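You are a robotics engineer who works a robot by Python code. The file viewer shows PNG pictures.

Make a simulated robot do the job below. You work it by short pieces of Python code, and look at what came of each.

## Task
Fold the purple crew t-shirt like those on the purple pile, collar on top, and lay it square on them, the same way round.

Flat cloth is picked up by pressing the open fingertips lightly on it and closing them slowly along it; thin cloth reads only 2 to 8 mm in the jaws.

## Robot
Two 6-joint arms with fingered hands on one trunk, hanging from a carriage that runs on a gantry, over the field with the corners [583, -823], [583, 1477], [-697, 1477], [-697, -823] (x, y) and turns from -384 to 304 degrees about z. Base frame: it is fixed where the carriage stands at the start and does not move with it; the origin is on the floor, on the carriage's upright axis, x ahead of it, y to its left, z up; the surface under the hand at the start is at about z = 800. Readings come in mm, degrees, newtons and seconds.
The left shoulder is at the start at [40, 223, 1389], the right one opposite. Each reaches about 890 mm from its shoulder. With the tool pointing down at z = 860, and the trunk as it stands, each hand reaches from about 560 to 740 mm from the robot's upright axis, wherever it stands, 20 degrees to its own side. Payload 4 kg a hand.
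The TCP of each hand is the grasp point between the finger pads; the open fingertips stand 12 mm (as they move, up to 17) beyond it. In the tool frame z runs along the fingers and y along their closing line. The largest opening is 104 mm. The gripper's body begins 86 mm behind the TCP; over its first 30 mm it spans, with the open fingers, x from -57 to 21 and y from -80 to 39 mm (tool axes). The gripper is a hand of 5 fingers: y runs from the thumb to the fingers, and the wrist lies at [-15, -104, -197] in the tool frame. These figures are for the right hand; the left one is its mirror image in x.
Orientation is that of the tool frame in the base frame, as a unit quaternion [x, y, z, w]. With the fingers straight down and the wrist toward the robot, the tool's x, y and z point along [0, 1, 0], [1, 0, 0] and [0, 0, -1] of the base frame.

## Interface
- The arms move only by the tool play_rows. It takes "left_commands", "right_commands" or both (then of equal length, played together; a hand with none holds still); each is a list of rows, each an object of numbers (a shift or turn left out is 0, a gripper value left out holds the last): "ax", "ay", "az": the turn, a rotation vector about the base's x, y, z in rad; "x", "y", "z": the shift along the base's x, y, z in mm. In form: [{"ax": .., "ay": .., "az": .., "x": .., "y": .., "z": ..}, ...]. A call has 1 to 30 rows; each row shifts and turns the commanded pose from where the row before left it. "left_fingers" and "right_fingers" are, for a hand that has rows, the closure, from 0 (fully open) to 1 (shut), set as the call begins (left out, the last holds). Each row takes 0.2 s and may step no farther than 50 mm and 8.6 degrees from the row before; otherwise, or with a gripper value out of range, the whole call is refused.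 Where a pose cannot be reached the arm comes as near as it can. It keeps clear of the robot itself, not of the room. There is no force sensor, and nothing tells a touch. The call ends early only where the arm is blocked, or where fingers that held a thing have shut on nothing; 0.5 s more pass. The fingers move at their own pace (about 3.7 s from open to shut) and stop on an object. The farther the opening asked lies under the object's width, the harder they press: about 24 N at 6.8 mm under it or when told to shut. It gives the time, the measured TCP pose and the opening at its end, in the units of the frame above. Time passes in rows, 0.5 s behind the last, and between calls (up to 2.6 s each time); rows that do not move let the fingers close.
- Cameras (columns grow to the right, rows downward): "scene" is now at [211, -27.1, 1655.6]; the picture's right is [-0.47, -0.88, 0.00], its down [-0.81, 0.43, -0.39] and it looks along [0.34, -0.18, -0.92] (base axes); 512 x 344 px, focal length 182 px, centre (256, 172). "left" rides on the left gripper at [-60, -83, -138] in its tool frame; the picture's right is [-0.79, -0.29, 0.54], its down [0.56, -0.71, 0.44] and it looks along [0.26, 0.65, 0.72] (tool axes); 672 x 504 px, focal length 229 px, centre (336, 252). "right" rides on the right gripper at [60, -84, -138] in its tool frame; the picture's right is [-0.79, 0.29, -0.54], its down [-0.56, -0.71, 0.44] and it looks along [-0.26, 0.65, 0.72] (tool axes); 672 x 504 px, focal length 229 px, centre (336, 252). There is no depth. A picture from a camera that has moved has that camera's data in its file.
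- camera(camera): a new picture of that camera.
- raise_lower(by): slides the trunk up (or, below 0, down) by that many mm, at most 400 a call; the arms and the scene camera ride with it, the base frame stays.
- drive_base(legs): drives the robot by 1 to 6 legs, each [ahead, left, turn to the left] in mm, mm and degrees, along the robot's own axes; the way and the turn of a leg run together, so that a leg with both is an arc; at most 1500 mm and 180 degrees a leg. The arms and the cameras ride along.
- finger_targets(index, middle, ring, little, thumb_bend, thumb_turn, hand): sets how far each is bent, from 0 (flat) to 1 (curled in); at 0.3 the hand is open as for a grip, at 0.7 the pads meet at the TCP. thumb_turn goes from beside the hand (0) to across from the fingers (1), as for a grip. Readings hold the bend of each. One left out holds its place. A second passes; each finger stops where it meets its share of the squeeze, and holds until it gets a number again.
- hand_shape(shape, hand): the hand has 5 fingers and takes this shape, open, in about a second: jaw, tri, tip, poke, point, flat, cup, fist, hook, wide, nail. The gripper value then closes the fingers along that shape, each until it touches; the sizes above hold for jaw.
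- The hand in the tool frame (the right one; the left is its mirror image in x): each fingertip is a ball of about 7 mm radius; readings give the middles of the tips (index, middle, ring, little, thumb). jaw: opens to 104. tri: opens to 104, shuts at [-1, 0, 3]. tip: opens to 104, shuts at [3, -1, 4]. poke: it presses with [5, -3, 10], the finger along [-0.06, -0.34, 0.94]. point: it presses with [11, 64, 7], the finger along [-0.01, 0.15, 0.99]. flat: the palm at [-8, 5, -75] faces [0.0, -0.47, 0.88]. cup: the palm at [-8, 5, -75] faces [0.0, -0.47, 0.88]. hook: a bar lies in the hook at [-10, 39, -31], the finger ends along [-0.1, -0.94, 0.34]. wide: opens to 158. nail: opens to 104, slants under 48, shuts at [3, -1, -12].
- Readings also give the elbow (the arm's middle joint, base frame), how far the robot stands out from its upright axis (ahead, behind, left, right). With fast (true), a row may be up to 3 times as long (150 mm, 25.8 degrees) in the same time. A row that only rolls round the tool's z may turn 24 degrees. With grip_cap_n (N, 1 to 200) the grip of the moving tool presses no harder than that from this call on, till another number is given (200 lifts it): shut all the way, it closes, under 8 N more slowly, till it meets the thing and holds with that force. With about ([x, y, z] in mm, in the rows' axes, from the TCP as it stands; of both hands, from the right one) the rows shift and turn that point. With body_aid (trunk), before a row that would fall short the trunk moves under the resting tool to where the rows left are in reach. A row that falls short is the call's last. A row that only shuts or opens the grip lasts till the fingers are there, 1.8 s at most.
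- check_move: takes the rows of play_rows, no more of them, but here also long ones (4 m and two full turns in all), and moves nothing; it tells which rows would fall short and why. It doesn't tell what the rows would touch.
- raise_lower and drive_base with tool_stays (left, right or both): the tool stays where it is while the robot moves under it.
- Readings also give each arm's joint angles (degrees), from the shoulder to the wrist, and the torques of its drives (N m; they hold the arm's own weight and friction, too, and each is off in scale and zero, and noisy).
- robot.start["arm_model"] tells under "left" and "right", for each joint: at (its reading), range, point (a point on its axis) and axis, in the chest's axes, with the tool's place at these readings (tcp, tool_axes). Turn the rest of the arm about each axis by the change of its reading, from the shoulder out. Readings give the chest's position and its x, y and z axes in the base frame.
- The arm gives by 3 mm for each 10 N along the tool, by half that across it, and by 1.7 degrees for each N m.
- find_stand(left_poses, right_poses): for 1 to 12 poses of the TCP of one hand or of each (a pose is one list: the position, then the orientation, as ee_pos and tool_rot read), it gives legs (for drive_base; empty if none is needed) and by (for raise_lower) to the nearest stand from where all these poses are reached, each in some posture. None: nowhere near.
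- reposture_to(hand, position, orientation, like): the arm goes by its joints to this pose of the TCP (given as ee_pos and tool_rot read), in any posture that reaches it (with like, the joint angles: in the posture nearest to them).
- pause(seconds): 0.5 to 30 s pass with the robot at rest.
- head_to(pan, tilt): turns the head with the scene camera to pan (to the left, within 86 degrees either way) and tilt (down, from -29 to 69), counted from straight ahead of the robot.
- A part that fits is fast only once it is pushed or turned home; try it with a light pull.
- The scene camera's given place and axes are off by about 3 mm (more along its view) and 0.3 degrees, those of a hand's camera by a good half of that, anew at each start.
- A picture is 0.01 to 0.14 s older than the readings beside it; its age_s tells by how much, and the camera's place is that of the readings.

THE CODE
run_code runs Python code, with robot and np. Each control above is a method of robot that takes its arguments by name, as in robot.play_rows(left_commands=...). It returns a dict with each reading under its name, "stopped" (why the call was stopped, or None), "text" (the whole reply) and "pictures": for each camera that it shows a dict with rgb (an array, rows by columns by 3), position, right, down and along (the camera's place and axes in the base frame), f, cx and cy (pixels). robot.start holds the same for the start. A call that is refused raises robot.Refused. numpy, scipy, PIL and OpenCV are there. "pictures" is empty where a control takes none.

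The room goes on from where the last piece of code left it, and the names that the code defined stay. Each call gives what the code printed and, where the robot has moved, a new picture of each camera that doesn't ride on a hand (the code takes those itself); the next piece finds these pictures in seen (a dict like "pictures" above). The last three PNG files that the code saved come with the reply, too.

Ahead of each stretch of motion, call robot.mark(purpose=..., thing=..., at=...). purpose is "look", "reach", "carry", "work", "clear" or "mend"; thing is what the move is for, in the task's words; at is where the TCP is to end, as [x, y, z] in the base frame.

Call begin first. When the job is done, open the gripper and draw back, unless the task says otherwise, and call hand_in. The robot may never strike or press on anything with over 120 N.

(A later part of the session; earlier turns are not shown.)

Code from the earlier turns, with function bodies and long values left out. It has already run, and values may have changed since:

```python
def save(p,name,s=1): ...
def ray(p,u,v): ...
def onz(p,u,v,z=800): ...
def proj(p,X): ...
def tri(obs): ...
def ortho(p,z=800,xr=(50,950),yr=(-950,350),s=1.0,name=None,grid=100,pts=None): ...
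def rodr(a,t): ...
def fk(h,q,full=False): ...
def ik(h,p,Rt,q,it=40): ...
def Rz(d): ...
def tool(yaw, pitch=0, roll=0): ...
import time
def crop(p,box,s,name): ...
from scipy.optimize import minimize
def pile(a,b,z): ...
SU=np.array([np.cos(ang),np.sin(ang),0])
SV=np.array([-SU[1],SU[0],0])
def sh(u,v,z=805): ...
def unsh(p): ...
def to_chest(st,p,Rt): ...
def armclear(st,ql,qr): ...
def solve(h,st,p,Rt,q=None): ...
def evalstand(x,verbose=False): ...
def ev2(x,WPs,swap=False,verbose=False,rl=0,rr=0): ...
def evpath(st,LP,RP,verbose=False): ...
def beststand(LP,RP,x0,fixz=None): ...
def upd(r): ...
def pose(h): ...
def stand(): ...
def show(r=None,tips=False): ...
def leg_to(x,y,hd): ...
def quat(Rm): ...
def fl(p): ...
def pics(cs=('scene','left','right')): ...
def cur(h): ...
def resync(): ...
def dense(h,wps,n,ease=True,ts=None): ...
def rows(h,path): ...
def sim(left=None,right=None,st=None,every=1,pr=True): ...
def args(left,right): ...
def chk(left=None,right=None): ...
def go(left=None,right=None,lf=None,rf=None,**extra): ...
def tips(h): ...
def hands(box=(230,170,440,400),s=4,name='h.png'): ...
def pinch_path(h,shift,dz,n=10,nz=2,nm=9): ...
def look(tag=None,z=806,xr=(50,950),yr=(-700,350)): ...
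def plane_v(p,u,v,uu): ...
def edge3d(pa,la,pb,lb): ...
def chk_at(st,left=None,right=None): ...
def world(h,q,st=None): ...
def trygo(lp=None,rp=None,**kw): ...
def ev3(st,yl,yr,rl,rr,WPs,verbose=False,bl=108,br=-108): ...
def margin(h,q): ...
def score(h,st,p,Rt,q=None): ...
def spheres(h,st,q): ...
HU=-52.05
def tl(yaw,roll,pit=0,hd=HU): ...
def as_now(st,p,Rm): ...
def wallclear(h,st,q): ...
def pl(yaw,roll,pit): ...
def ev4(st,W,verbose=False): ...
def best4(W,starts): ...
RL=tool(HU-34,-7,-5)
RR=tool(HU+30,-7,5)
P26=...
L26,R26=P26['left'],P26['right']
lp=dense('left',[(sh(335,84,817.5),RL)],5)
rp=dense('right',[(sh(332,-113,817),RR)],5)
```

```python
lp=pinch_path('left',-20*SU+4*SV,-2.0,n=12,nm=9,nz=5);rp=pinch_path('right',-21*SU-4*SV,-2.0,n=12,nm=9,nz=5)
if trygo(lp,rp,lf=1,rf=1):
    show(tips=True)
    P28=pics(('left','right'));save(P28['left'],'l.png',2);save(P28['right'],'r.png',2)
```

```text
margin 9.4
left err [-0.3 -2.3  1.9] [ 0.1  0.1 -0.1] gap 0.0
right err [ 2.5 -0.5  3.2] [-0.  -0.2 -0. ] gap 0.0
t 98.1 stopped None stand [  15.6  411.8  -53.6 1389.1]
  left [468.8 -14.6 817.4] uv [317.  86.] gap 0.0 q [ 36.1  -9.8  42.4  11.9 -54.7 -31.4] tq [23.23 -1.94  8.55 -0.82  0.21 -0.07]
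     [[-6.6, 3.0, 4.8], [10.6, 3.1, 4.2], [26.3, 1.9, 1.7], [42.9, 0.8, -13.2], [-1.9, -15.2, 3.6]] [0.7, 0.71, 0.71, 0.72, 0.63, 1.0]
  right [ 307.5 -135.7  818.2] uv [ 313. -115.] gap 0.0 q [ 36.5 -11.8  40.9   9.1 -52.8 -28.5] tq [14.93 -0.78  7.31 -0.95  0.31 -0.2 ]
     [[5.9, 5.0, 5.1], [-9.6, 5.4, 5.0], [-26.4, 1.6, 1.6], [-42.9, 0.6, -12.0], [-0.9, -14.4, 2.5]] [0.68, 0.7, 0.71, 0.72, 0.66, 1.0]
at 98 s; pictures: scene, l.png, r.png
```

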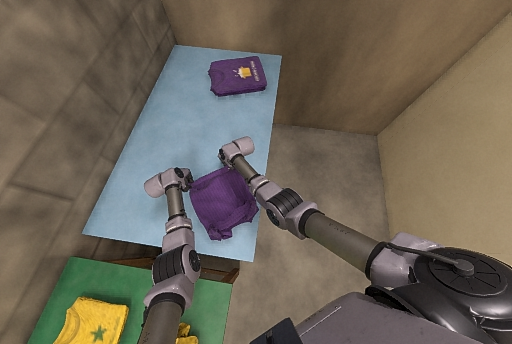

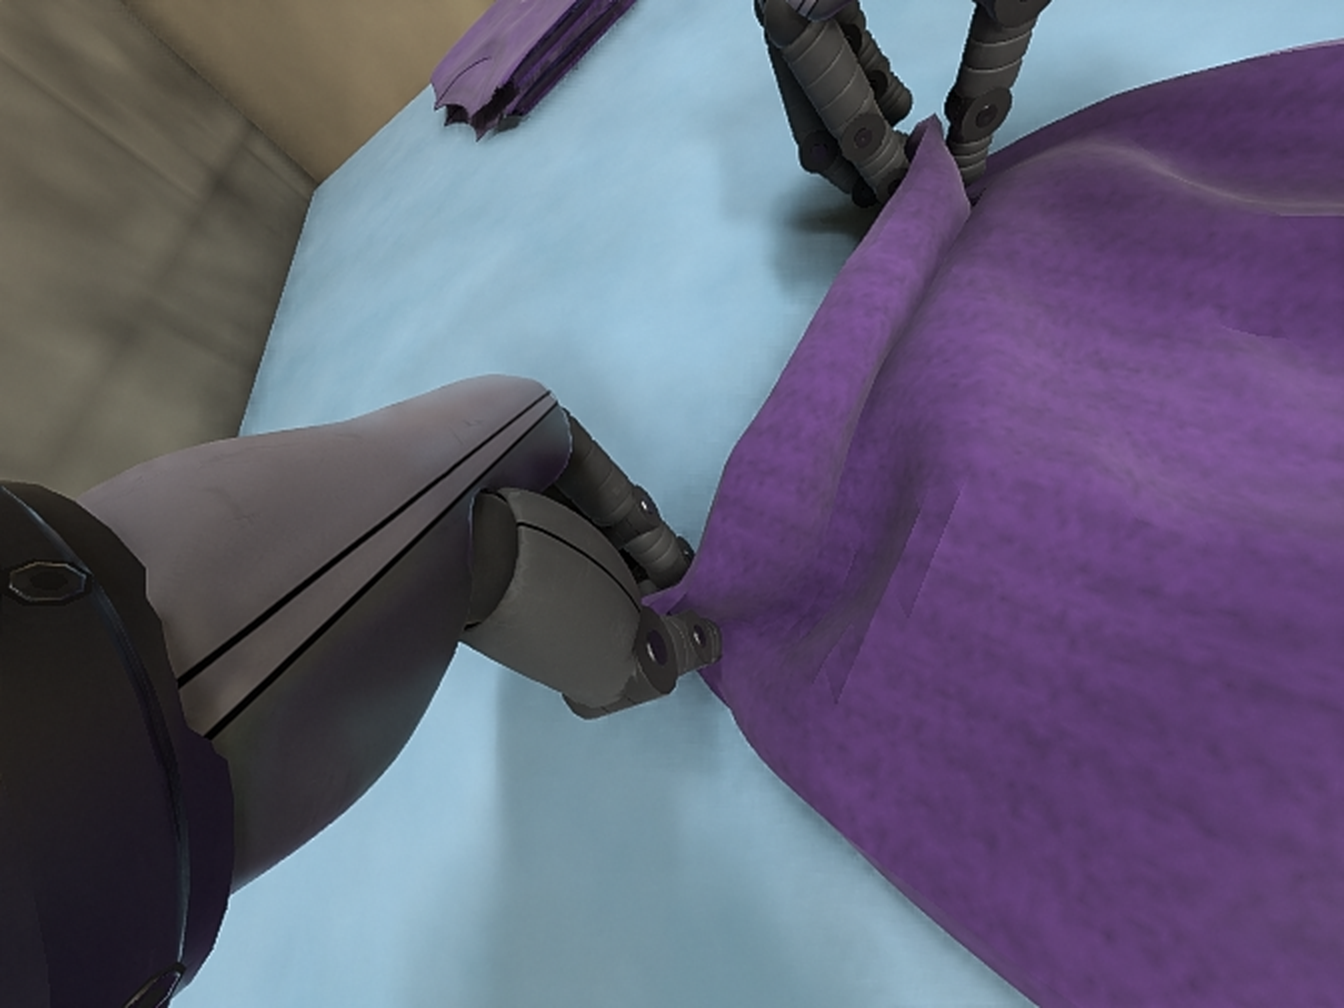

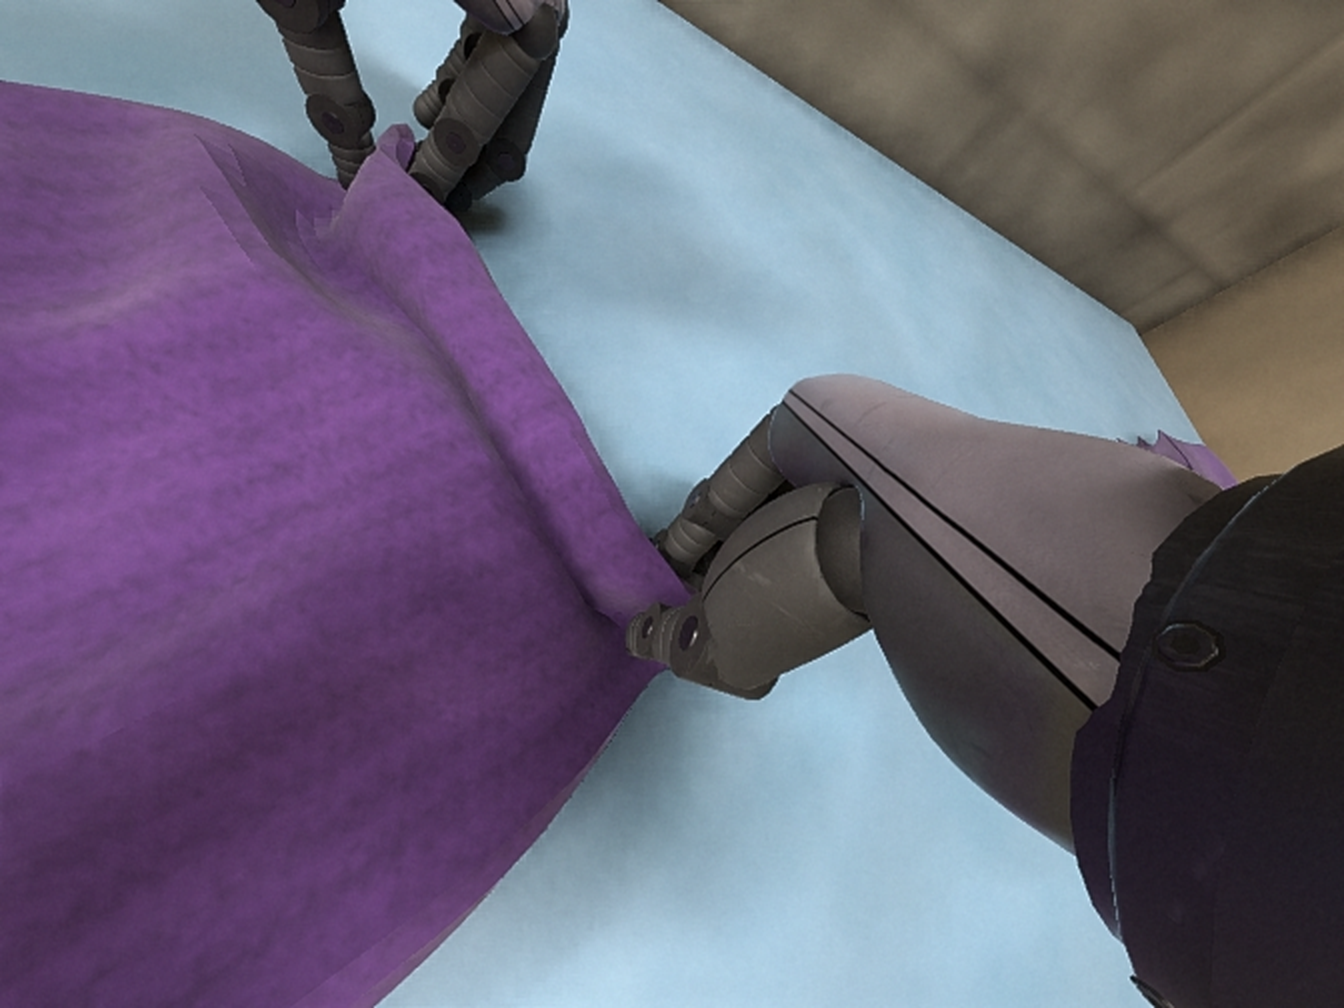

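```python
def ev4(st,W,verbose=False,hb=106):
    sc=[];ql=qr=None
    for (a,z,Rl,Rr) in W:
        sl,ql=score('left',st,pile(a,hb-2,z),Rl,ql)
        sr,qr=score('right',st,pile(a,-hb-2,z),Rr,qr)
        row=[sl,sr,wallclear('right',st,qr)/3.5,armclear(st,ql,qr)/3,-ql[4]-5,-qr[4]-5]
        sc+=row
        if verbose: print('   ',np.round(row,1),ql.round(0),qr.round(0))
    sc+=[(st[1]+823)/2,(1540-st[3])/2]
    if verbose: print('   ',np.round(st))
    return min(sc)
def best4(W,starts,z=None):
    mk=lambda x:[x[0]*100,x[1]*100,x[2]*20,z or 1389+x[3]*100]
    res=[]
    for x0 in starts:
        x0=np.array(x0,float)
        res.append(minimize(lambda x:-ev4(mk(x),W),x0,method='Nelder-Mead',options=dict(maxfev=220,initial_simplex=np.vstack([x0,x0+0.3*np.eye(4)]))))
    b=min(res,key=lambda r:r.fun);print('score',round(-b.fun,1));ev4(mk(b.x),W,True);return mk(b.x)
t0=time.time()
for rl,yr,rr in ((-24,12,0),(-30,12,0),(-30,20,-6)):
    print('==',rl,yr,rr)
    A=(185,1165,pl(-38,rl,30),pl(yr,rr,30));B=(20,1000,pl(-38,rl,20),pl(yr,rr,20));C=(-140,865,pl(-38,rl,15),pl(yr,rr,15));D=(-160,930,pl(-38,rl,5),pl(yr,rr,5))
    best4([A,B],[[-2,-7.2,-0.2,0]],1389)
    best4([B,C,D],[[-3.3,-7.2,-0.4,0]],1389)
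    best4([B,C,D],[[-3.5,-7.2,-0.4,-0.8]])
print(time.time()-t0)
```

```text
== -24 12 0
score 3.1
    [33.1  4.2  3.1 52.8 60.9 25.5] [ 48.  -1.  74.  21. -66. -17.] [ 76. -14.  16.  28. -30. -41.]
    [ 3.1  3.3  3.1 50.5 62.2 51.2] [ 18. -10.  97.  15. -67. -15.] [ 32. -14.  74.  15. -56. -37.]
    [-2.380e+02 -7.610e+02 -1.000e+00  1.389e+03]
score -9.6
    [23.9 -9.6 14.  51.7 54.5 26.7] [ 26.  -2.  85.  16. -59.  -7.] [ 64. -15.  15.  34. -32. -56.]
    [-5.9  8.7  5.1 52.7 43.2 44.1] [  3. -14.  91.   9. -48. -12.] [ 29. -10.  59.  29. -49. -55.]
    [-9.6  3.6  6.2 46.  63.9 63.7] [  5. -16. 103.   8. -69.  -4.] [ 30. -13.  71.  15. -69. -43.]
    [-320. -720.  -11. 1389.]
score -4.3
    [31.9 -4.3  7.1 53.2 62.3 31.2] [ 28.   2.  91.  18. -67.  -4.] [ 67. -18.  17.  27. -36. -47.]
    [-2.  -0.7  5.  51.1 52.7 51.1] [  3. -12. 101.  10. -58. -10.] [ 27. -15.  69.  21. -56. -49.]
    [-4.3 -4.3  6.2 43.5 73.3 70.4] [  7. -13. 111.  10. -78.  -1.] [ 31. -17.  78.  10. -75. -40.]
    [-321. -744.  -11. 1340.]
== -30 12 0
score 6.4
    [31.8  6.5  6.4 54.1 61.3 28.2] [ 50.  -0.  72.  28. -66. -16.] [ 73. -13.  21.  27. -33. -41.]
    [ 6.4  6.4  6.4 54.1 62.8 51.8] [ 19.  -9.  95.  21. -68. -14.] [ 31. -12.  75.  17. -57. -37.]
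    [-2.390e+02 -7.500e+02 -1.000e+00  1.389e+03]
score 0.3
    [30.4  3.6  2.8 54.1 55.4 26. ] [ 30.   0.  78.  28. -60. -12.] [ 64. -14.  15.  32. -31. -51.]
    [ 2.9  6.4  2.8 54.1 47.4 43.2] [  6. -10.  89.  23. -52. -17.] [ 25. -10.  65.  24. -48. -49.]
    [ 0.3  2.   2.8 54.1 66.2 63.6] [  8. -11. 100.  21. -71.  -5.] [ 26. -13.  77.  12. -69. -38.]
    [-323. -760.   -5. 1389.]
score 1.9
    [36.6  3.4  1.9 54.1 62.8 30.3] [ 36.   1.  81.  27. -68.  -8.] [ 70. -15.  15.  27. -35. -44.]
    [ 2.9  3.8  1.9 54.1 57.3 51.9] [  9. -10.  97.  20. -62. -11.] [ 28. -12.  72.  19. -57. -43.]
    [ 1.9  1.9  1.9 52.1 75.9 71.6] [ 13. -10. 106.  19. -81.   0.] [ 32. -15.  80.  10. -77. -35.]
    [-341. -764.   -6. 1322.]
== -30 20 -6
score 6.2
    [30.4  6.2  6.2 50.8 60.4 27.4] [ 51.  -1.  69.  28. -65. -17.] [ 74. -13.  20.  27. -32. -50.]
    [ 6.2  6.2  6.2 50.9 62.5 51.3] [ 20.  -9.  93.  22. -67. -14.] [ 31. -12.  75.  17. -56. -47.]
    [-243. -751.   -0. 1389.]
score 0.9
    [31.4  3.6  0.9 50.8 54.9 25.2] [ 32.  -0.  75.  29. -60. -14.] [ 64. -14.  15.  31. -30. -60.]
    [ 3.5  5.3  0.9 50.9 47.6 42.4] [  8.  -9.  87.  24. -53. -18.] [ 24. -11.  65.  24. -47. -58.]
    [ 0.9  0.9  0.9 50.8 66.3 63. ] [  9. -11.  98.  21. -71.  -6.] [ 26. -13.  77.  12. -68. -47.]
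    [-328. -767.   -4. 1389.]
score 0.1
    [36.4 13.5  0.1 50.8 64.2 39.6] [ 37.   0.  81.  27. -69.  -8.] [ 61. -15.  35.  19. -45. -47.]
    [ 1.1  1.8  0.1 50.9 59.5 53.7] [ 10. -10.  98.  20. -65. -12.] [ 26. -13.  76.  18. -59. -51.]
    [ 0.1  0.1  0.1 47.9 78.  73.6] [ 14. -11. 106.  19. -83.  -1.] [ 30. -15.  84.   9. -79. -44.]
    [-339. -770.   -4. 1311.]
16.47553563117981
at 98 s; pictures: none, as the robot has not moved
```

```python
def cons_all(st,WP,ang,cache,hb=106):
    out=[];qs=[]
    for k,(a,z) in enumerate(WP):
        row=[]
        for j,h in enumerate(('left','right')):
            y,r_,p_=ang[k,j]
            pc,Rc=to_chest(st,pile(a,(hb if j==0 else -hb)-2,z),pl(y,r_,p_))
            q=np.array(cache.get((k,j),[50,-10,60,10 if j==0 else 20,-60,-20]),float)
            q,e=ik2(h,pc,Rc,q)
            if e<0.01: cache[(k,j)]=q
            row.append(q)
            out+=[2*(q[1]+23)-e,2*(q[1]-np.interp(q[0],[-40,10,20,30,45,60],[-9,-11,-12,-15,-21,-27]))-e,(q[2]-8)/2-e,q[4]+115,-q[4]-8]
        c,r=spheres('right',st,row[1]);out+=list(((c[:,1]+1068-r)/3)[[0,2,4,5,6,8,11]])
        qs.append(row)
    return np.array(out),qs
def ik2(h,p,Rt,q,it=30):
    for k in range(it):
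        pc,Rc,pts,axs=fk(h,q,True);E=Rt@Rc.T
        e=np.r_[p-pc,100*np.array([E[2,1]-E[1,2],E[0,2]-E[2,0],E[1,0]-E[0,1]])]
        n=np.linalg.norm(e)
        if n<1e-4: break
        J=np.vstack([np.cross(axs,pc-pts).T,200*axs.T])
        dq=np.degrees(np.linalg.solve(J.T@J+(0.01+n)*np.eye(6),J.T@e));mx=np.abs(dq).max()
        if mx>20: dq*=20/mx
        q=q+dq;q[2]=max(q[2],3)
    return q,n
def optim(WP,st0,pmin,zb=(950,1540)):
    n=len(WP);cache={}
    a0=np.array([[[-45,-25,25],[5,-5,25]]]*n,float)
    x0=np.r_[st0[0]/100,st0[1]/100,st0[2]/20,st0[3]/100,a0.ravel()/20,0]
    bnds=[(-6.9,2),(-8.2,-5),(-2,1),(zb[0]/100,zb[1]/100)]
    for k in range(n):
        for lo,hi in ((-58,-15),(-30,0),(pmin[k],42),(0,35),(-18,10),(pmin[k],42)): bnds.append((lo/20,hi/20))
    bnds.append((-5,5))
    un=lambda x:([x[0]*100,x[1]*100,x[2]*20,x[3]*100],x[4:-1].reshape(n,2,3)*20)
    f=lambda x:-x[-1]+0.01*np.sum(np.diff(un(x)[1][:,:,:2],axis=0)**2)/400
    g=lambda x:cons_all(un(x)[0],WP,un(x)[1],cache)[0]/10-x[-1]
    r=minimize(f,x0,method='SLSQP',bounds=bnds,constraints=dict(type='ineq',fun=g),options=dict(maxiter=40,eps=2e-3,ftol=1e-3))
    st,ang=un(r.x);c,qs=cons_all(st,WP,ang,cache)
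    print('margin',c.min().round(1),'stand',np.round(st))
    for k in range(n): print('  ',WP[k],ang[k].round(0).tolist(),qs[k][0].round(0),qs[k][1].round(0),round(wallclear('right',st,qs[k][1])))
    return st,ang
t0=time.time()
for st0 in ([-350,-730,-3,1200],[-280,-730,-3,1400]):
    optim([(185,1165),(20,1000),(-140,865),(-165,915)],st0,[0,0,15,10])
print(time.time()-t0)
optim([(20,1000),(-140,865),(-165,915)],[-420,-730,-5,1150],[0,15,10])
optim([(185,1165),(20,1000)],[-280,-730,-5,1300],[0,0])
print(time.time()-t0)
```

```text
margin 7.6 stand [-153. -747.  -13. 1540.]
   (185, 1165) [[-48.0, -27.0, 24.0], [9.0, 4.0, 42.0]] [ 21.  17.  92.  39. -64. -14.] [ 56. -19.  23.  71. -25. -90.] 23
   (20, 1000) [[-50.0, -28.0, 24.0], [16.0, 9.0, 0.0]] [ -4.   4.  98.  32. -48. -26.] [ 48. -18.  24.  22. -50. -47.] 23
   (-140, 865) [[-53.0, -29.0, 15.0], [8.0, -8.0, 30.0]] [-14.  -5.  85.  40. -39. -43.] [   2.   -7.   62.   82.  -27. -113.] 23
   (-165, 915) [[-58.0, -30.0, 10.0], [4.0, -13.0, 37.0]] [-17.  -6.  97.  36. -54. -36.] [  -9.   -6.   79.   91.  -25. -118.] 23
margin 7.6 stand [-153. -747.  -13. 1540.]
   (185, 1165) [[-50.0, -29.0, 23.0], [14.0, 2.0, 42.0]] [ 23.  19.  90.  43. -67. -15.] [ 56. -19.  23.  70. -26. -93.] 23
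   (20, 1000) [[-52.0, -30.0, 23.0], [29.0, 10.0, 24.0]] [ -2.   6.  97.  36. -51. -26.] [ 35. -13.  43.  47. -54. -81.] 23
   (-140, 865) [[-55.0, -30.0, 16.0], [13.0, -7.0, 31.0]] [-13.  -5.  85.  42. -40. -45.] [   4.   -6.   60.   84.  -31. -118.] 23
   (-165, 915) [[-58.0, -30.0, 10.0], [4.0, -15.0, 41.0]] [-17.  -6.  97.  36. -54. -36.] [  -8.   -4.   74.  113.  -27. -138.] 23
10.340797424316406
margin 14.5 stand [-416. -727.   -4. 1147.]
   (20, 1000) [[-46.0, -26.0, 25.0], [7.0, -13.0, 42.0]] [ 64.  -5.  59.  20. -74. -14.] [ 67. -14.  37.  14. -25. -33.] 44
   (-140, 865) [[-58.0, -30.0, 15.0], [4.0, -7.0, 23.0]] [ 39. -11.  86.  24. -90. -15.] [ 38. -11.  80.  10. -61. -29.] 44
   (-165, 915) [[-58.0, -30.0, 10.0], [3.0, -8.0, 19.0]] [  42.  -13.   91.   25. -100.   -8.] [ 41. -12.  87.   5. -74. -26.] 44
margin 22.5 stand [-255. -707.    2. 1315.]
   (185, 1165) [[-45.0, -25.0, 26.0], [7.0, -8.0, 42.0]] [ 67.  -9.  53.  21. -71. -19.] [ 59. -10.  53.  13. -35. -29.] 68
   (20, 1000) [[-58.0, -30.0, 0.0], [8.0, 1.0, 23.0]] [ 46. -10.  68.  35. -92. -14.] [ 33.  -3.  86.  21. -64. -27.] 68
10.907204151153564
at 98 s; pictures: none, as the robot has not moved
```

```python
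def optim2(WP,j,st0,pmin):
    n=len(WP);c1={};c2={}
    a0=np.array([[[-48,-26,22],[6,-6,30]]]*n,float)
    x0=np.r_[st0[0]/100,st0[1]/100,st0[2]/20,st0[3]/100,(st0[0]-170)/100,st0[1]/100,st0[2]/20,a0.ravel()/20,0]
    bnds=[(-6.9,2),(-8.2,-5),(-2,1),(10.5,15.4),(-6.9,2),(-8.2,-5),(-2,1)]
    for k in range(n):
        for lo,hi in ((-52,-15),(-28,0),(pmin[k],40),(5,35),(-14,10),(pmin[k],40)): bnds.append((lo/20,hi/20))
    bnds.append((-5,5))
    un=lambda x:([x[0]*100,x[1]*100,x[2]*20,x[3]*100],[x[4]*100,x[5]*100,x[6]*20,x[3]*100],x[7:-1].reshape(n,2,3)*20)
    f=lambda x:-x[-1]+0.1*np.sum(np.diff(un(x)[2][:,:,:2],axis=0)**2)/400+0.02*np.sum(np.diff(un(x)[2][:,:,2],axis=0)**2)/400
    def g(x):
        s1,s2,ang=un(x)
        return np.r_[cons_all(s1,WP[:j+1],ang[:j+1],c1)[0],cons_all(s2,WP[j:],ang[j:],c2)[0]]/10-x[-1]
    r=minimize(f,x0,method='SLSQP',bounds=bnds,constraints=dict(type='ineq',fun=g),options=dict(maxiter=40,eps=2e-3,ftol=1e-3))
    s1,s2,ang=un(r.x)
    for st,sl,ca in ((s1,slice(0,j+1),c1),(s2,slice(j,n),c2)):
        c,qs=cons_all(st,WP[sl],ang[sl],ca);print('margin',c.min().round(1),'stand',np.round(st))
        for w,a,q in zip(WP[sl],ang[sl],qs): print('  ',w,a.round(0).tolist(),q[0].round(0),q[1].round(0),round(wallclear('right',st,q[1])))
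    return s1,s2,ang
t0=time.time()
O1=optim2([(185,1165),(0,985),(-140,865),(-160,910)],1,[-280,-730,-3,1200],[0,0,20,15])
O2=optim2([(185,1165),(-10,975),(-140,865),(-160,910)],1,[-180,-730,-8,1480],[0,0,20,15])
print(time.time()-t0)
```

```text
margin 12.4 stand [-269. -740.    5. 1152.]
   (185, 1165) [[-47.0, -26.0, 34.0], [5.0, -9.0, 34.0]] [ 91.  -8.  33.  25. -69. -24.] [ 85. -10.  33.   2. -47. -14.] 37
   (0, 985) [[-51.0, -28.0, 13.0], [7.0, -8.0, 40.0]] [  50.  -17.   89.   22. -103.   -9.] [ 32.  -9. 105.   8. -61. -25.] 37
margin 12.4 stand [-419. -732.   -8. 1152.]
   (0, 985) [[-51.0, -28.0, 13.0], [7.0, -8.0, 40.0]] [ 68.   2.  53.  32. -83. -12.] [ 69. -16.  33.  23. -28. -40.] 37
   (-140, 865) [[-52.0, -28.0, 20.0], [7.0, -6.0, 20.0]] [ 33. -10.  95.  18. -85. -14.] [ 44. -14.  71.  11. -62. -34.] 37
   (-160, 910) [[-52.0, -28.0, 16.0], [6.0, -6.0, 16.0]] [ 36. -11. 100.  18. -95.  -8.] [ 46. -15.  77.   7. -74. -30.] 37
margin -71.6 stand [ -18. -578.  -25. 1420.]
   (185, 1165) [[-24.0, -7.0, 10.0], [12.0, -8.0, 10.0]] [ 18. -26. 123. -37. -91.   3.] [ 45. -32.  73.   2. -81. -46.] 165
   (-10, 975) [[-17.0, -10.0, 30.0], [28.0, -8.0, 10.0]] [ -41.  -45.  106.  215.  -14. -245.] [ 13. -15.  99.  25. -87. -73.] 71
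margin -124.1 stand [ -18. -578.  -25. 1420.]
   (-10, 975) [[-17.0, -10.0, 30.0], [28.0, -8.0, 10.0]] [ -41.  -45.  106.  215.  -14. -245.] [ 13. -15.  99.  25. -87. -73.] 71
   (-140, 865) [[-50.0, -21.0, 32.0], [28.0, -8.0, 25.0]] [ -44.  -30.  100. -172.    4.  135.] [ -7.  10.  98.  67. -62. -93.] 8
   (-160, 910) [[-43.0, -21.0, 21.0], [28.0, -8.0, 34.0]] [ -58.  -71.  120.   41.  -33. -102.] [-13.  18. 105.  83. -56. -97.] -7
11.622729301452637
at 98 s; pictures: none, as the robot has not moved
```

```python
robot.mark(purpose='carry',thing='folded purple t-shirt, onto the purple pile',at=fl(pile(-140,-108,865)))
lp=dense('left',[(sh(305,89,880),tl(-35,-9,0)),(sh(275,92,980),tl(-36,-16,10)),(sh(255,92,1080),tl(-36,-20,20))],12)
rp=dense('right',[(sh(302,-118,880),tl(30,9,0)),(sh(273,-121,980),tl(30,16,10)),(sh(254,-121,1080),tl(30,20,20))],12)
sim(lp,rp,every=3)
if trygo(lp,rp):
    show();P29=pics();save(P29['left'],'l.png',2);save(P29['right'],'r.png',2);crop(P29['scene'],(120,100,330,300),5,'s.png')
```

```text
0  l m 14.1 dq  6 w 342 [ 34.  -9.  48.  13. -57. -32.] r m 10.4 dq  5 w 529 [ 34. -12.  46.  10. -55. -29.] arms 129
3  l m 11.6 dq  8 w 336 [ 27.  -8.  71.  20. -69. -31.] r m  6.3 dq  8 w 543 [ 27. -11.  70.  16. -67. -29.] arms 143
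6  l m  9.0 dq  7 w 345 [ 20.  -8.  94.  24. -81. -28.] r m  2.4 dq  7 w 569 [ 20. -11.  94.  20. -79. -26.] arms 158
9  l m  8.0 dq  4 w 358 [ 19.  -8. 109.  26. -88. -25.] r m  0.8 dq  4 w 584 [ 19. -11. 108.  22. -86. -24.] arms 163
11  l m  7.9 dq  2 w 362 [ 19.  -8. 113.  27. -90. -24.] r m  0.3 dq  2 w 589 [ 19. -12. 113.  23. -88. -23.] arms 165
NOT PLAYED 0.34194591912696737 right hand would fall short: row 12 (row 12: the arm would meet the robot's body; short by 12.0 mm and 1.0 degrees; another posture of the arm reaches the last pose; with body_aid the robot looks for a place from which the rows are in reach)
left fingertips at the last pose, as now bent (base frame): [[429.0, 33.0, 1078.0], [445.0, 33.0, 1076.0], [461.0, 34.0, 1076.0], [480.0, 38.0, 1086.0], [434.0, 51.0, 1073.0]]
right fingertips at the last pose, as now bent (base frame): [[275.0, -89.0, 1079.0], [271.0, -104.0, 1076.0], [262.0, -118.0, 1077.0], [251.0, -134.0, 1086.0], [256.0, -89.0, 1074.0]]
at 98 s; pictures: scene
```

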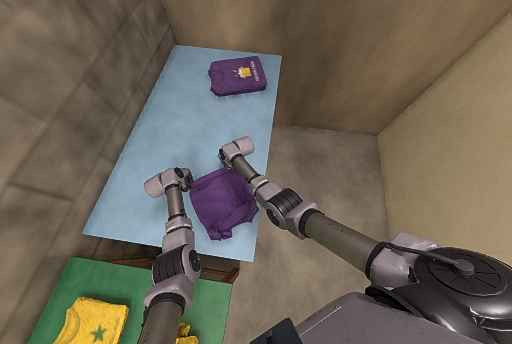

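```python
lp=dense('left',[(sh(308,89,880),tl(-35,-9,0)),(sh(292,91,980),tl(-36,-16,8)),(sh(290,91,1080),tl(-36,-20,15))],12)
rp=dense('right',[(sh(305,-118,880),tl(30,11,0)),(sh(291,-122,980),tl(31,19,8)),(sh(290,-122,1080),tl(31,21,15))],12)
if trygo(lp,rp):
    show();P29=pics();save(P29['left'],'l.png',2);save(P29['right'],'r.png',2);crop(P29['scene'],(120,100,330,300),5,'s.png')
```

```text
margin 9.1
left err [-1.3 -0.8 -1.2] [ 0.1 -0.2  0.2] gap 0.0
right err [1.1 0.5 0.2] [ 0.1  0.2 -0.1] gap 0.0
t 101.1 stopped None stand [  15.3  411.9  -53.6 1389. ]
  left [ 454.8    8.5 1078.8] uv [290.  89.] gap 0.0 q [ 26.9  -6.9 102.8  27.1 -91.  -21.4] tq [24.25  1.31  9.76 -0.68  0.69 -0.04]
  right [ 289.2 -121.2 1080.2] uv [ 290. -121.] gap 0.0 q [ 27.4  -9.1 101.2  25.7 -89.5 -19.6] tq [15.26  1.33  8.73 -0.75  0.72 -0.12]
at 102 s; pictures: scene, l.png, r.png, s.png
```

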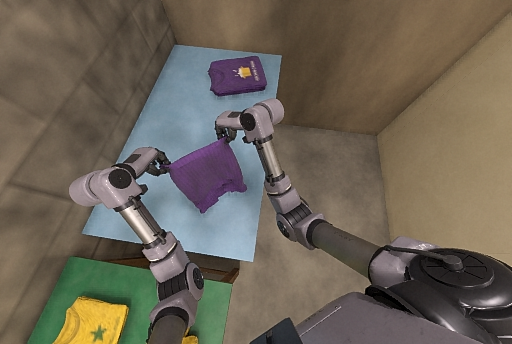

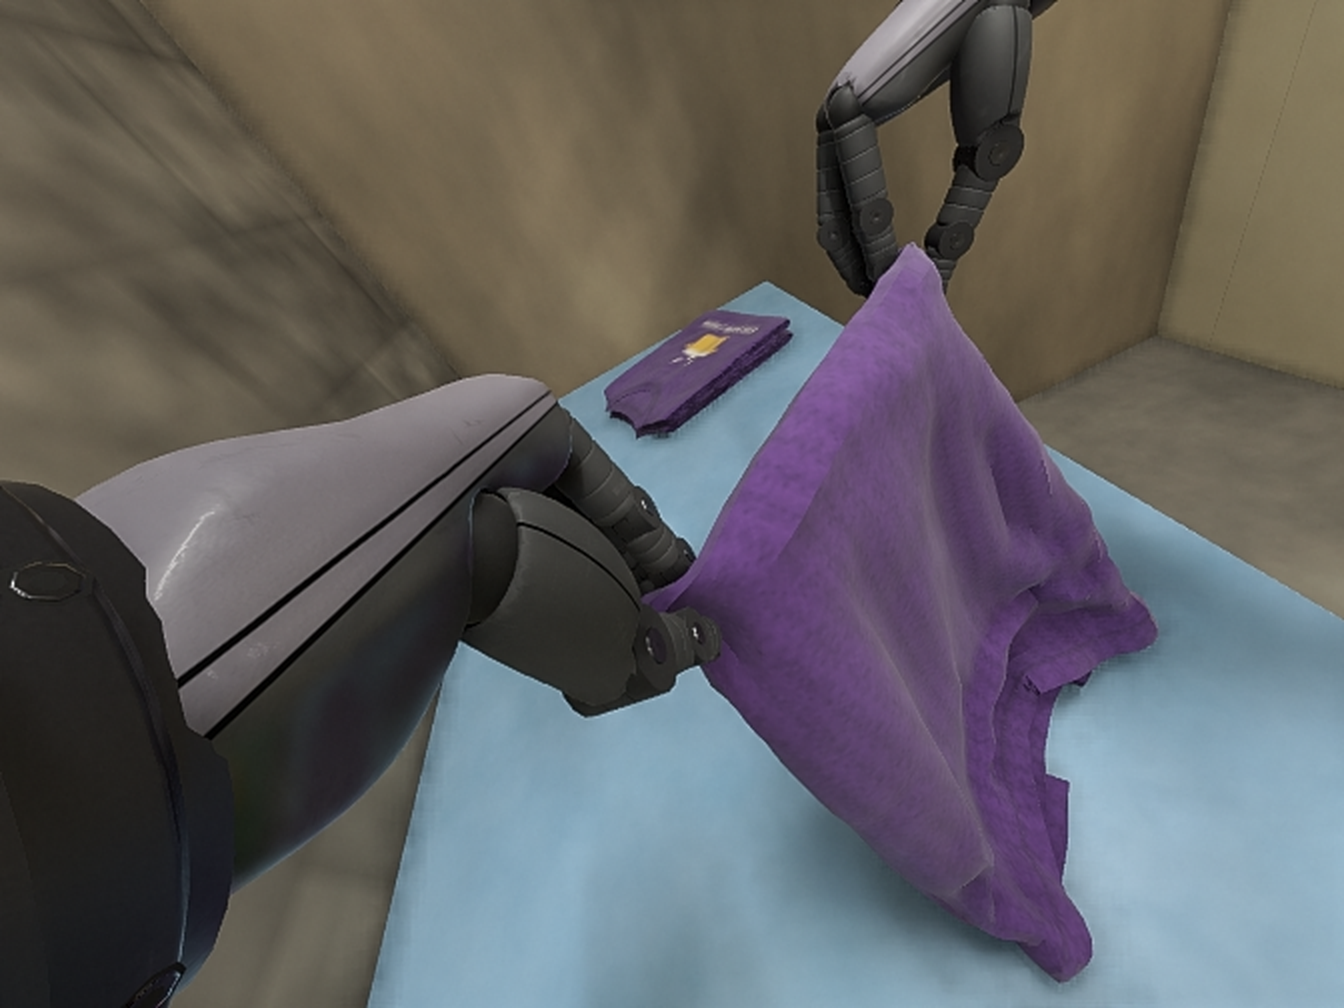

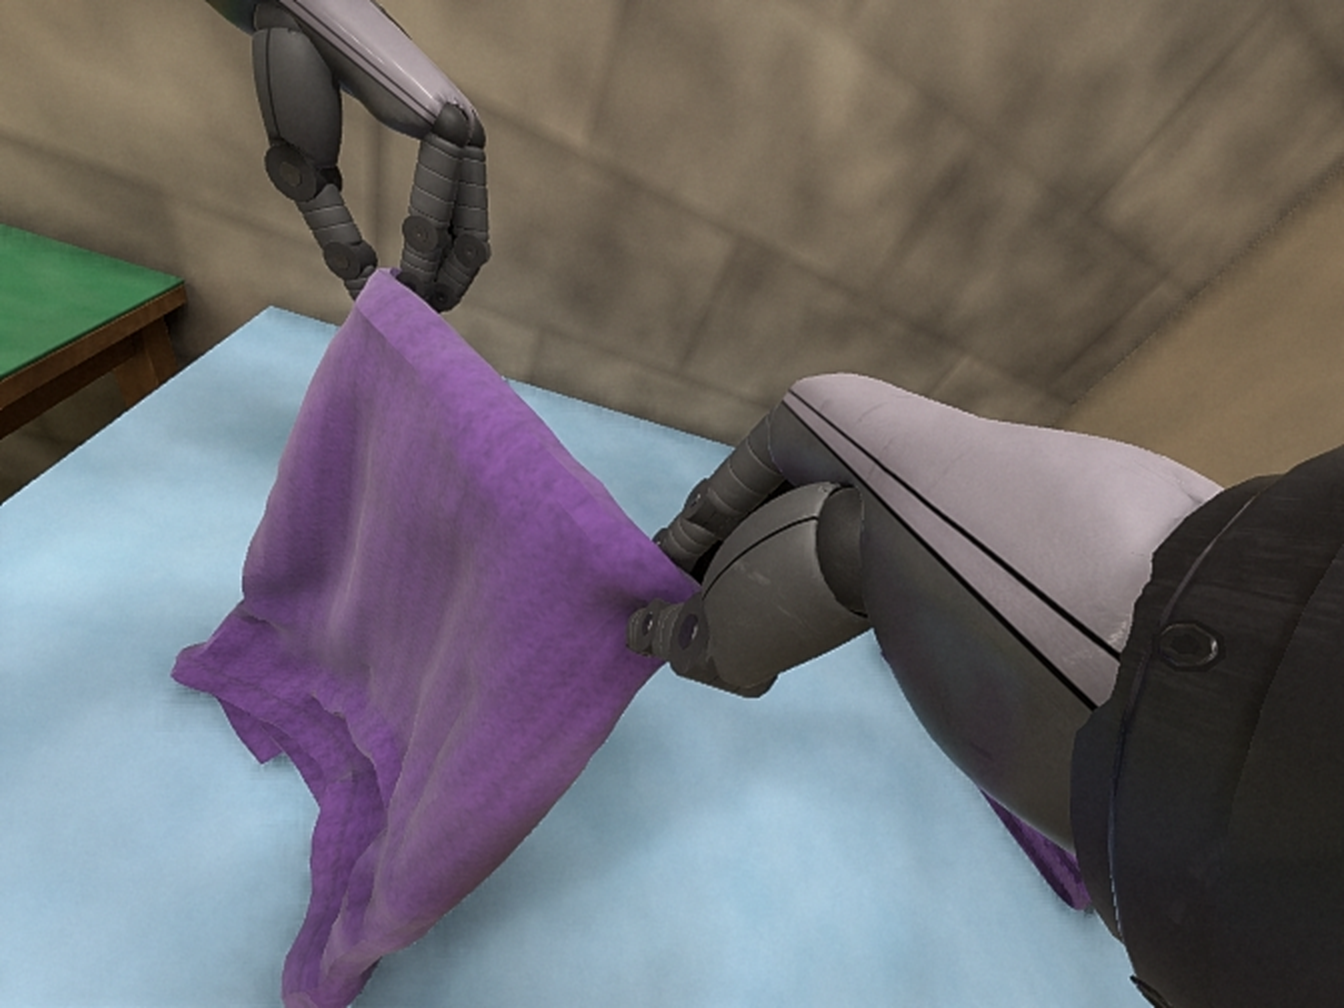

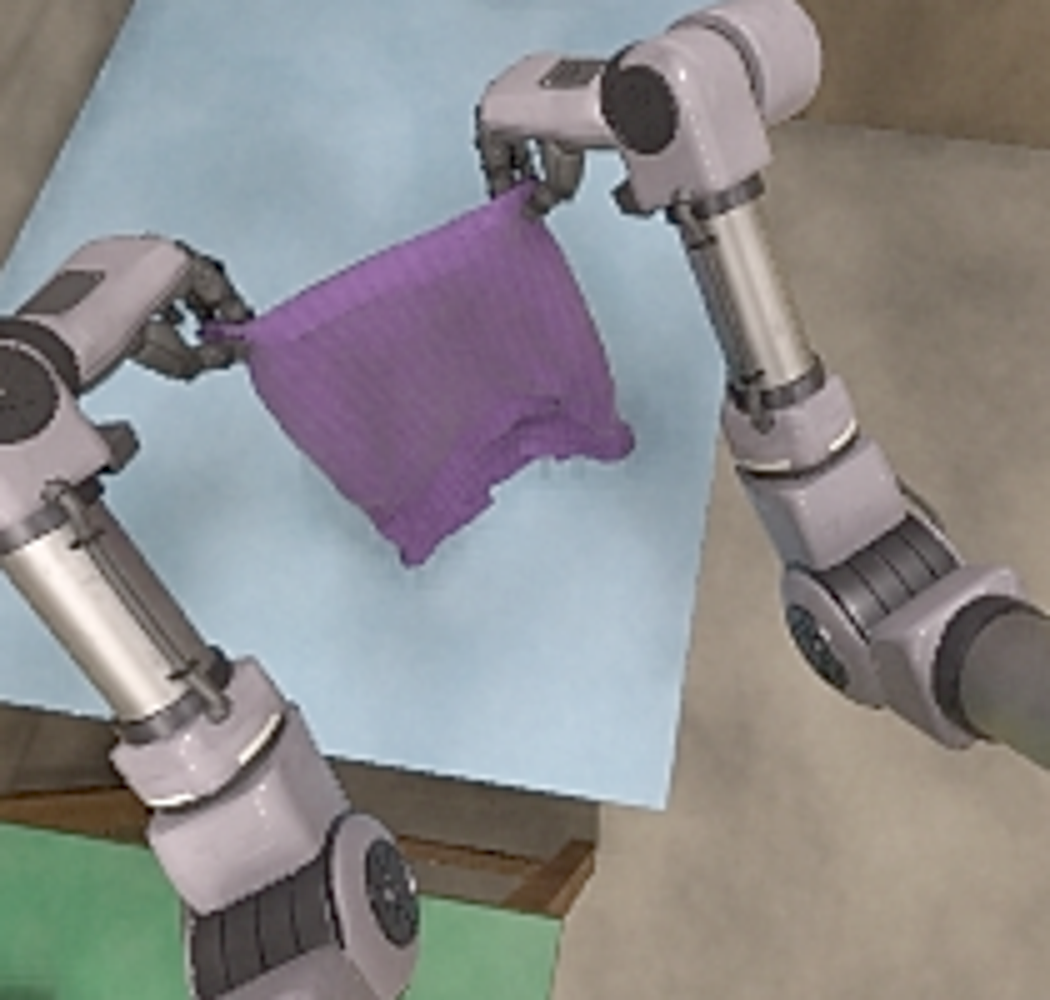

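```python
HB=103
T1=[-269,-735,4,1152];T2=[-419,-728,-8,1152]
def lay(a,z,al,ar,b0=-2): return (pile(a,HB+b0,z),pl(*al)),(pile(a,-HB+b0,z),pl(*ar))
topL,topR=lay(185,1165,(-47,-26,34),(6,-8,34))
cl=as_now(T1,*topL);cr=as_now(T1,*topR);print(cl[0],cr[0])
def both(wl,wr,n,ts):
    # keeps the hands' distance exact on the way
    lp=dense('left',wl,n,ts=ts);rp=dense('right',wr,n,ts=ts)
    d0=np.linalg.norm(cur('left')[0]-cur('right')[0]);d1=np.linalg.norm(wl[-1][0]-wr[-1][0])
    for i in range(n):
        m=(lp[i][0]+rp[i][0])/2;e=lp[i][0]-rp[i][0];d=d0+(d1-d0)*min(1,(i+1)/3);e*=d/np.linalg.norm(e)
        lp[i]=(m+e/2,lp[i][1]);rp[i]=(m-e/2,rp[i][1])
    return lp,rp
lp,rp=both([(sh(305,88,1170),tl(-35,-22,22)),(sh(400,80,1310),tl(-33,-24,30)),cl],[(sh(308,-118,1170),tl(30,17,22)),(sh(430,-124,1310),tl(26,5,30)),cr],16,[0,1,2.7,4.3])
sim(lp,rp,every=3)
if trygo(lp,rp):
    show();P30=pics();save(P30['left'],'l.png',2);save(P30['right'],'r.png',2);save(P30['scene'],'s.png',3)
```

```text
[ 562.08328134 -183.85187369 1402.        ] [ 440.84889675 -350.39983672 1402.        ]
0  l m 15.3 dq  1 w 334 [ 28.  -7. 104.  28. -92. -21.] r m  9.4 dq  2 w 563 [ 28. -10. 103.  25. -90. -20.] arms 162
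3  l m 18.2 dq  2 w 334 [ 32.  -7. 107.  28. -95. -18.] r m  6.0 dq  2 w 557 [ 32. -13. 107.  20. -92. -20.] arms 157
6  l m 19.3 dq  5 w 317 [ 44.  -6. 103.  30. -96. -15.] r m  8.8 dq  5 w 530 [ 43. -16. 101.  11. -90. -22.] arms 155
9  l m 25.3 dq  6 w 288 [ 59.  -5.  85.  30. -90. -16.] r m 15.7 dq  7 w 483 [ 58. -15.  82.   5. -77. -21.] arms 150
12  l m 26.9 dq  8 w 275 [ 75.  -7.  62.  25. -82. -19.] r m 21.5 dq  8 w 448 [ 73. -12.  58.   4. -62. -18.] arms 145
15  l m 14.3 dq  8 w 268 [ 89.  -8.  37.  24. -71. -23.] r m 11.4 dq  9 w 427 [ 86. -11.  31.   5. -46. -16.] arms 141
margin 5.5
left err [-1.1 -0.6  0.8] [-0.1  0.1 -0.1] gap 0.0
right err [1.2 0.4 1.2] [ 0.1  0.2 -0. ] gap 0.0
t 105.3 stopped None stand [  15.2  412.2  -53.6 1389. ]
  left [ 561.  -184.5 1402.8] uv [507.  55.] gap 0.0 q [ 89.   -7.8  36.2  24.4 -70.4 -23.4] tq [36.6   2.11 11.02 -0.73  1.1   0.07]
  right [ 442.  -350.  1403.2] uv [ 565. -141.] gap 0.0 q [ 87.2 -10.7  29.4   4.9 -45.3 -15.7] tq [22.8   3.13  9.95 -1.35  1.4  -0.13]
at 107 s; pictures: scene, l.png, r.png, s.png
```

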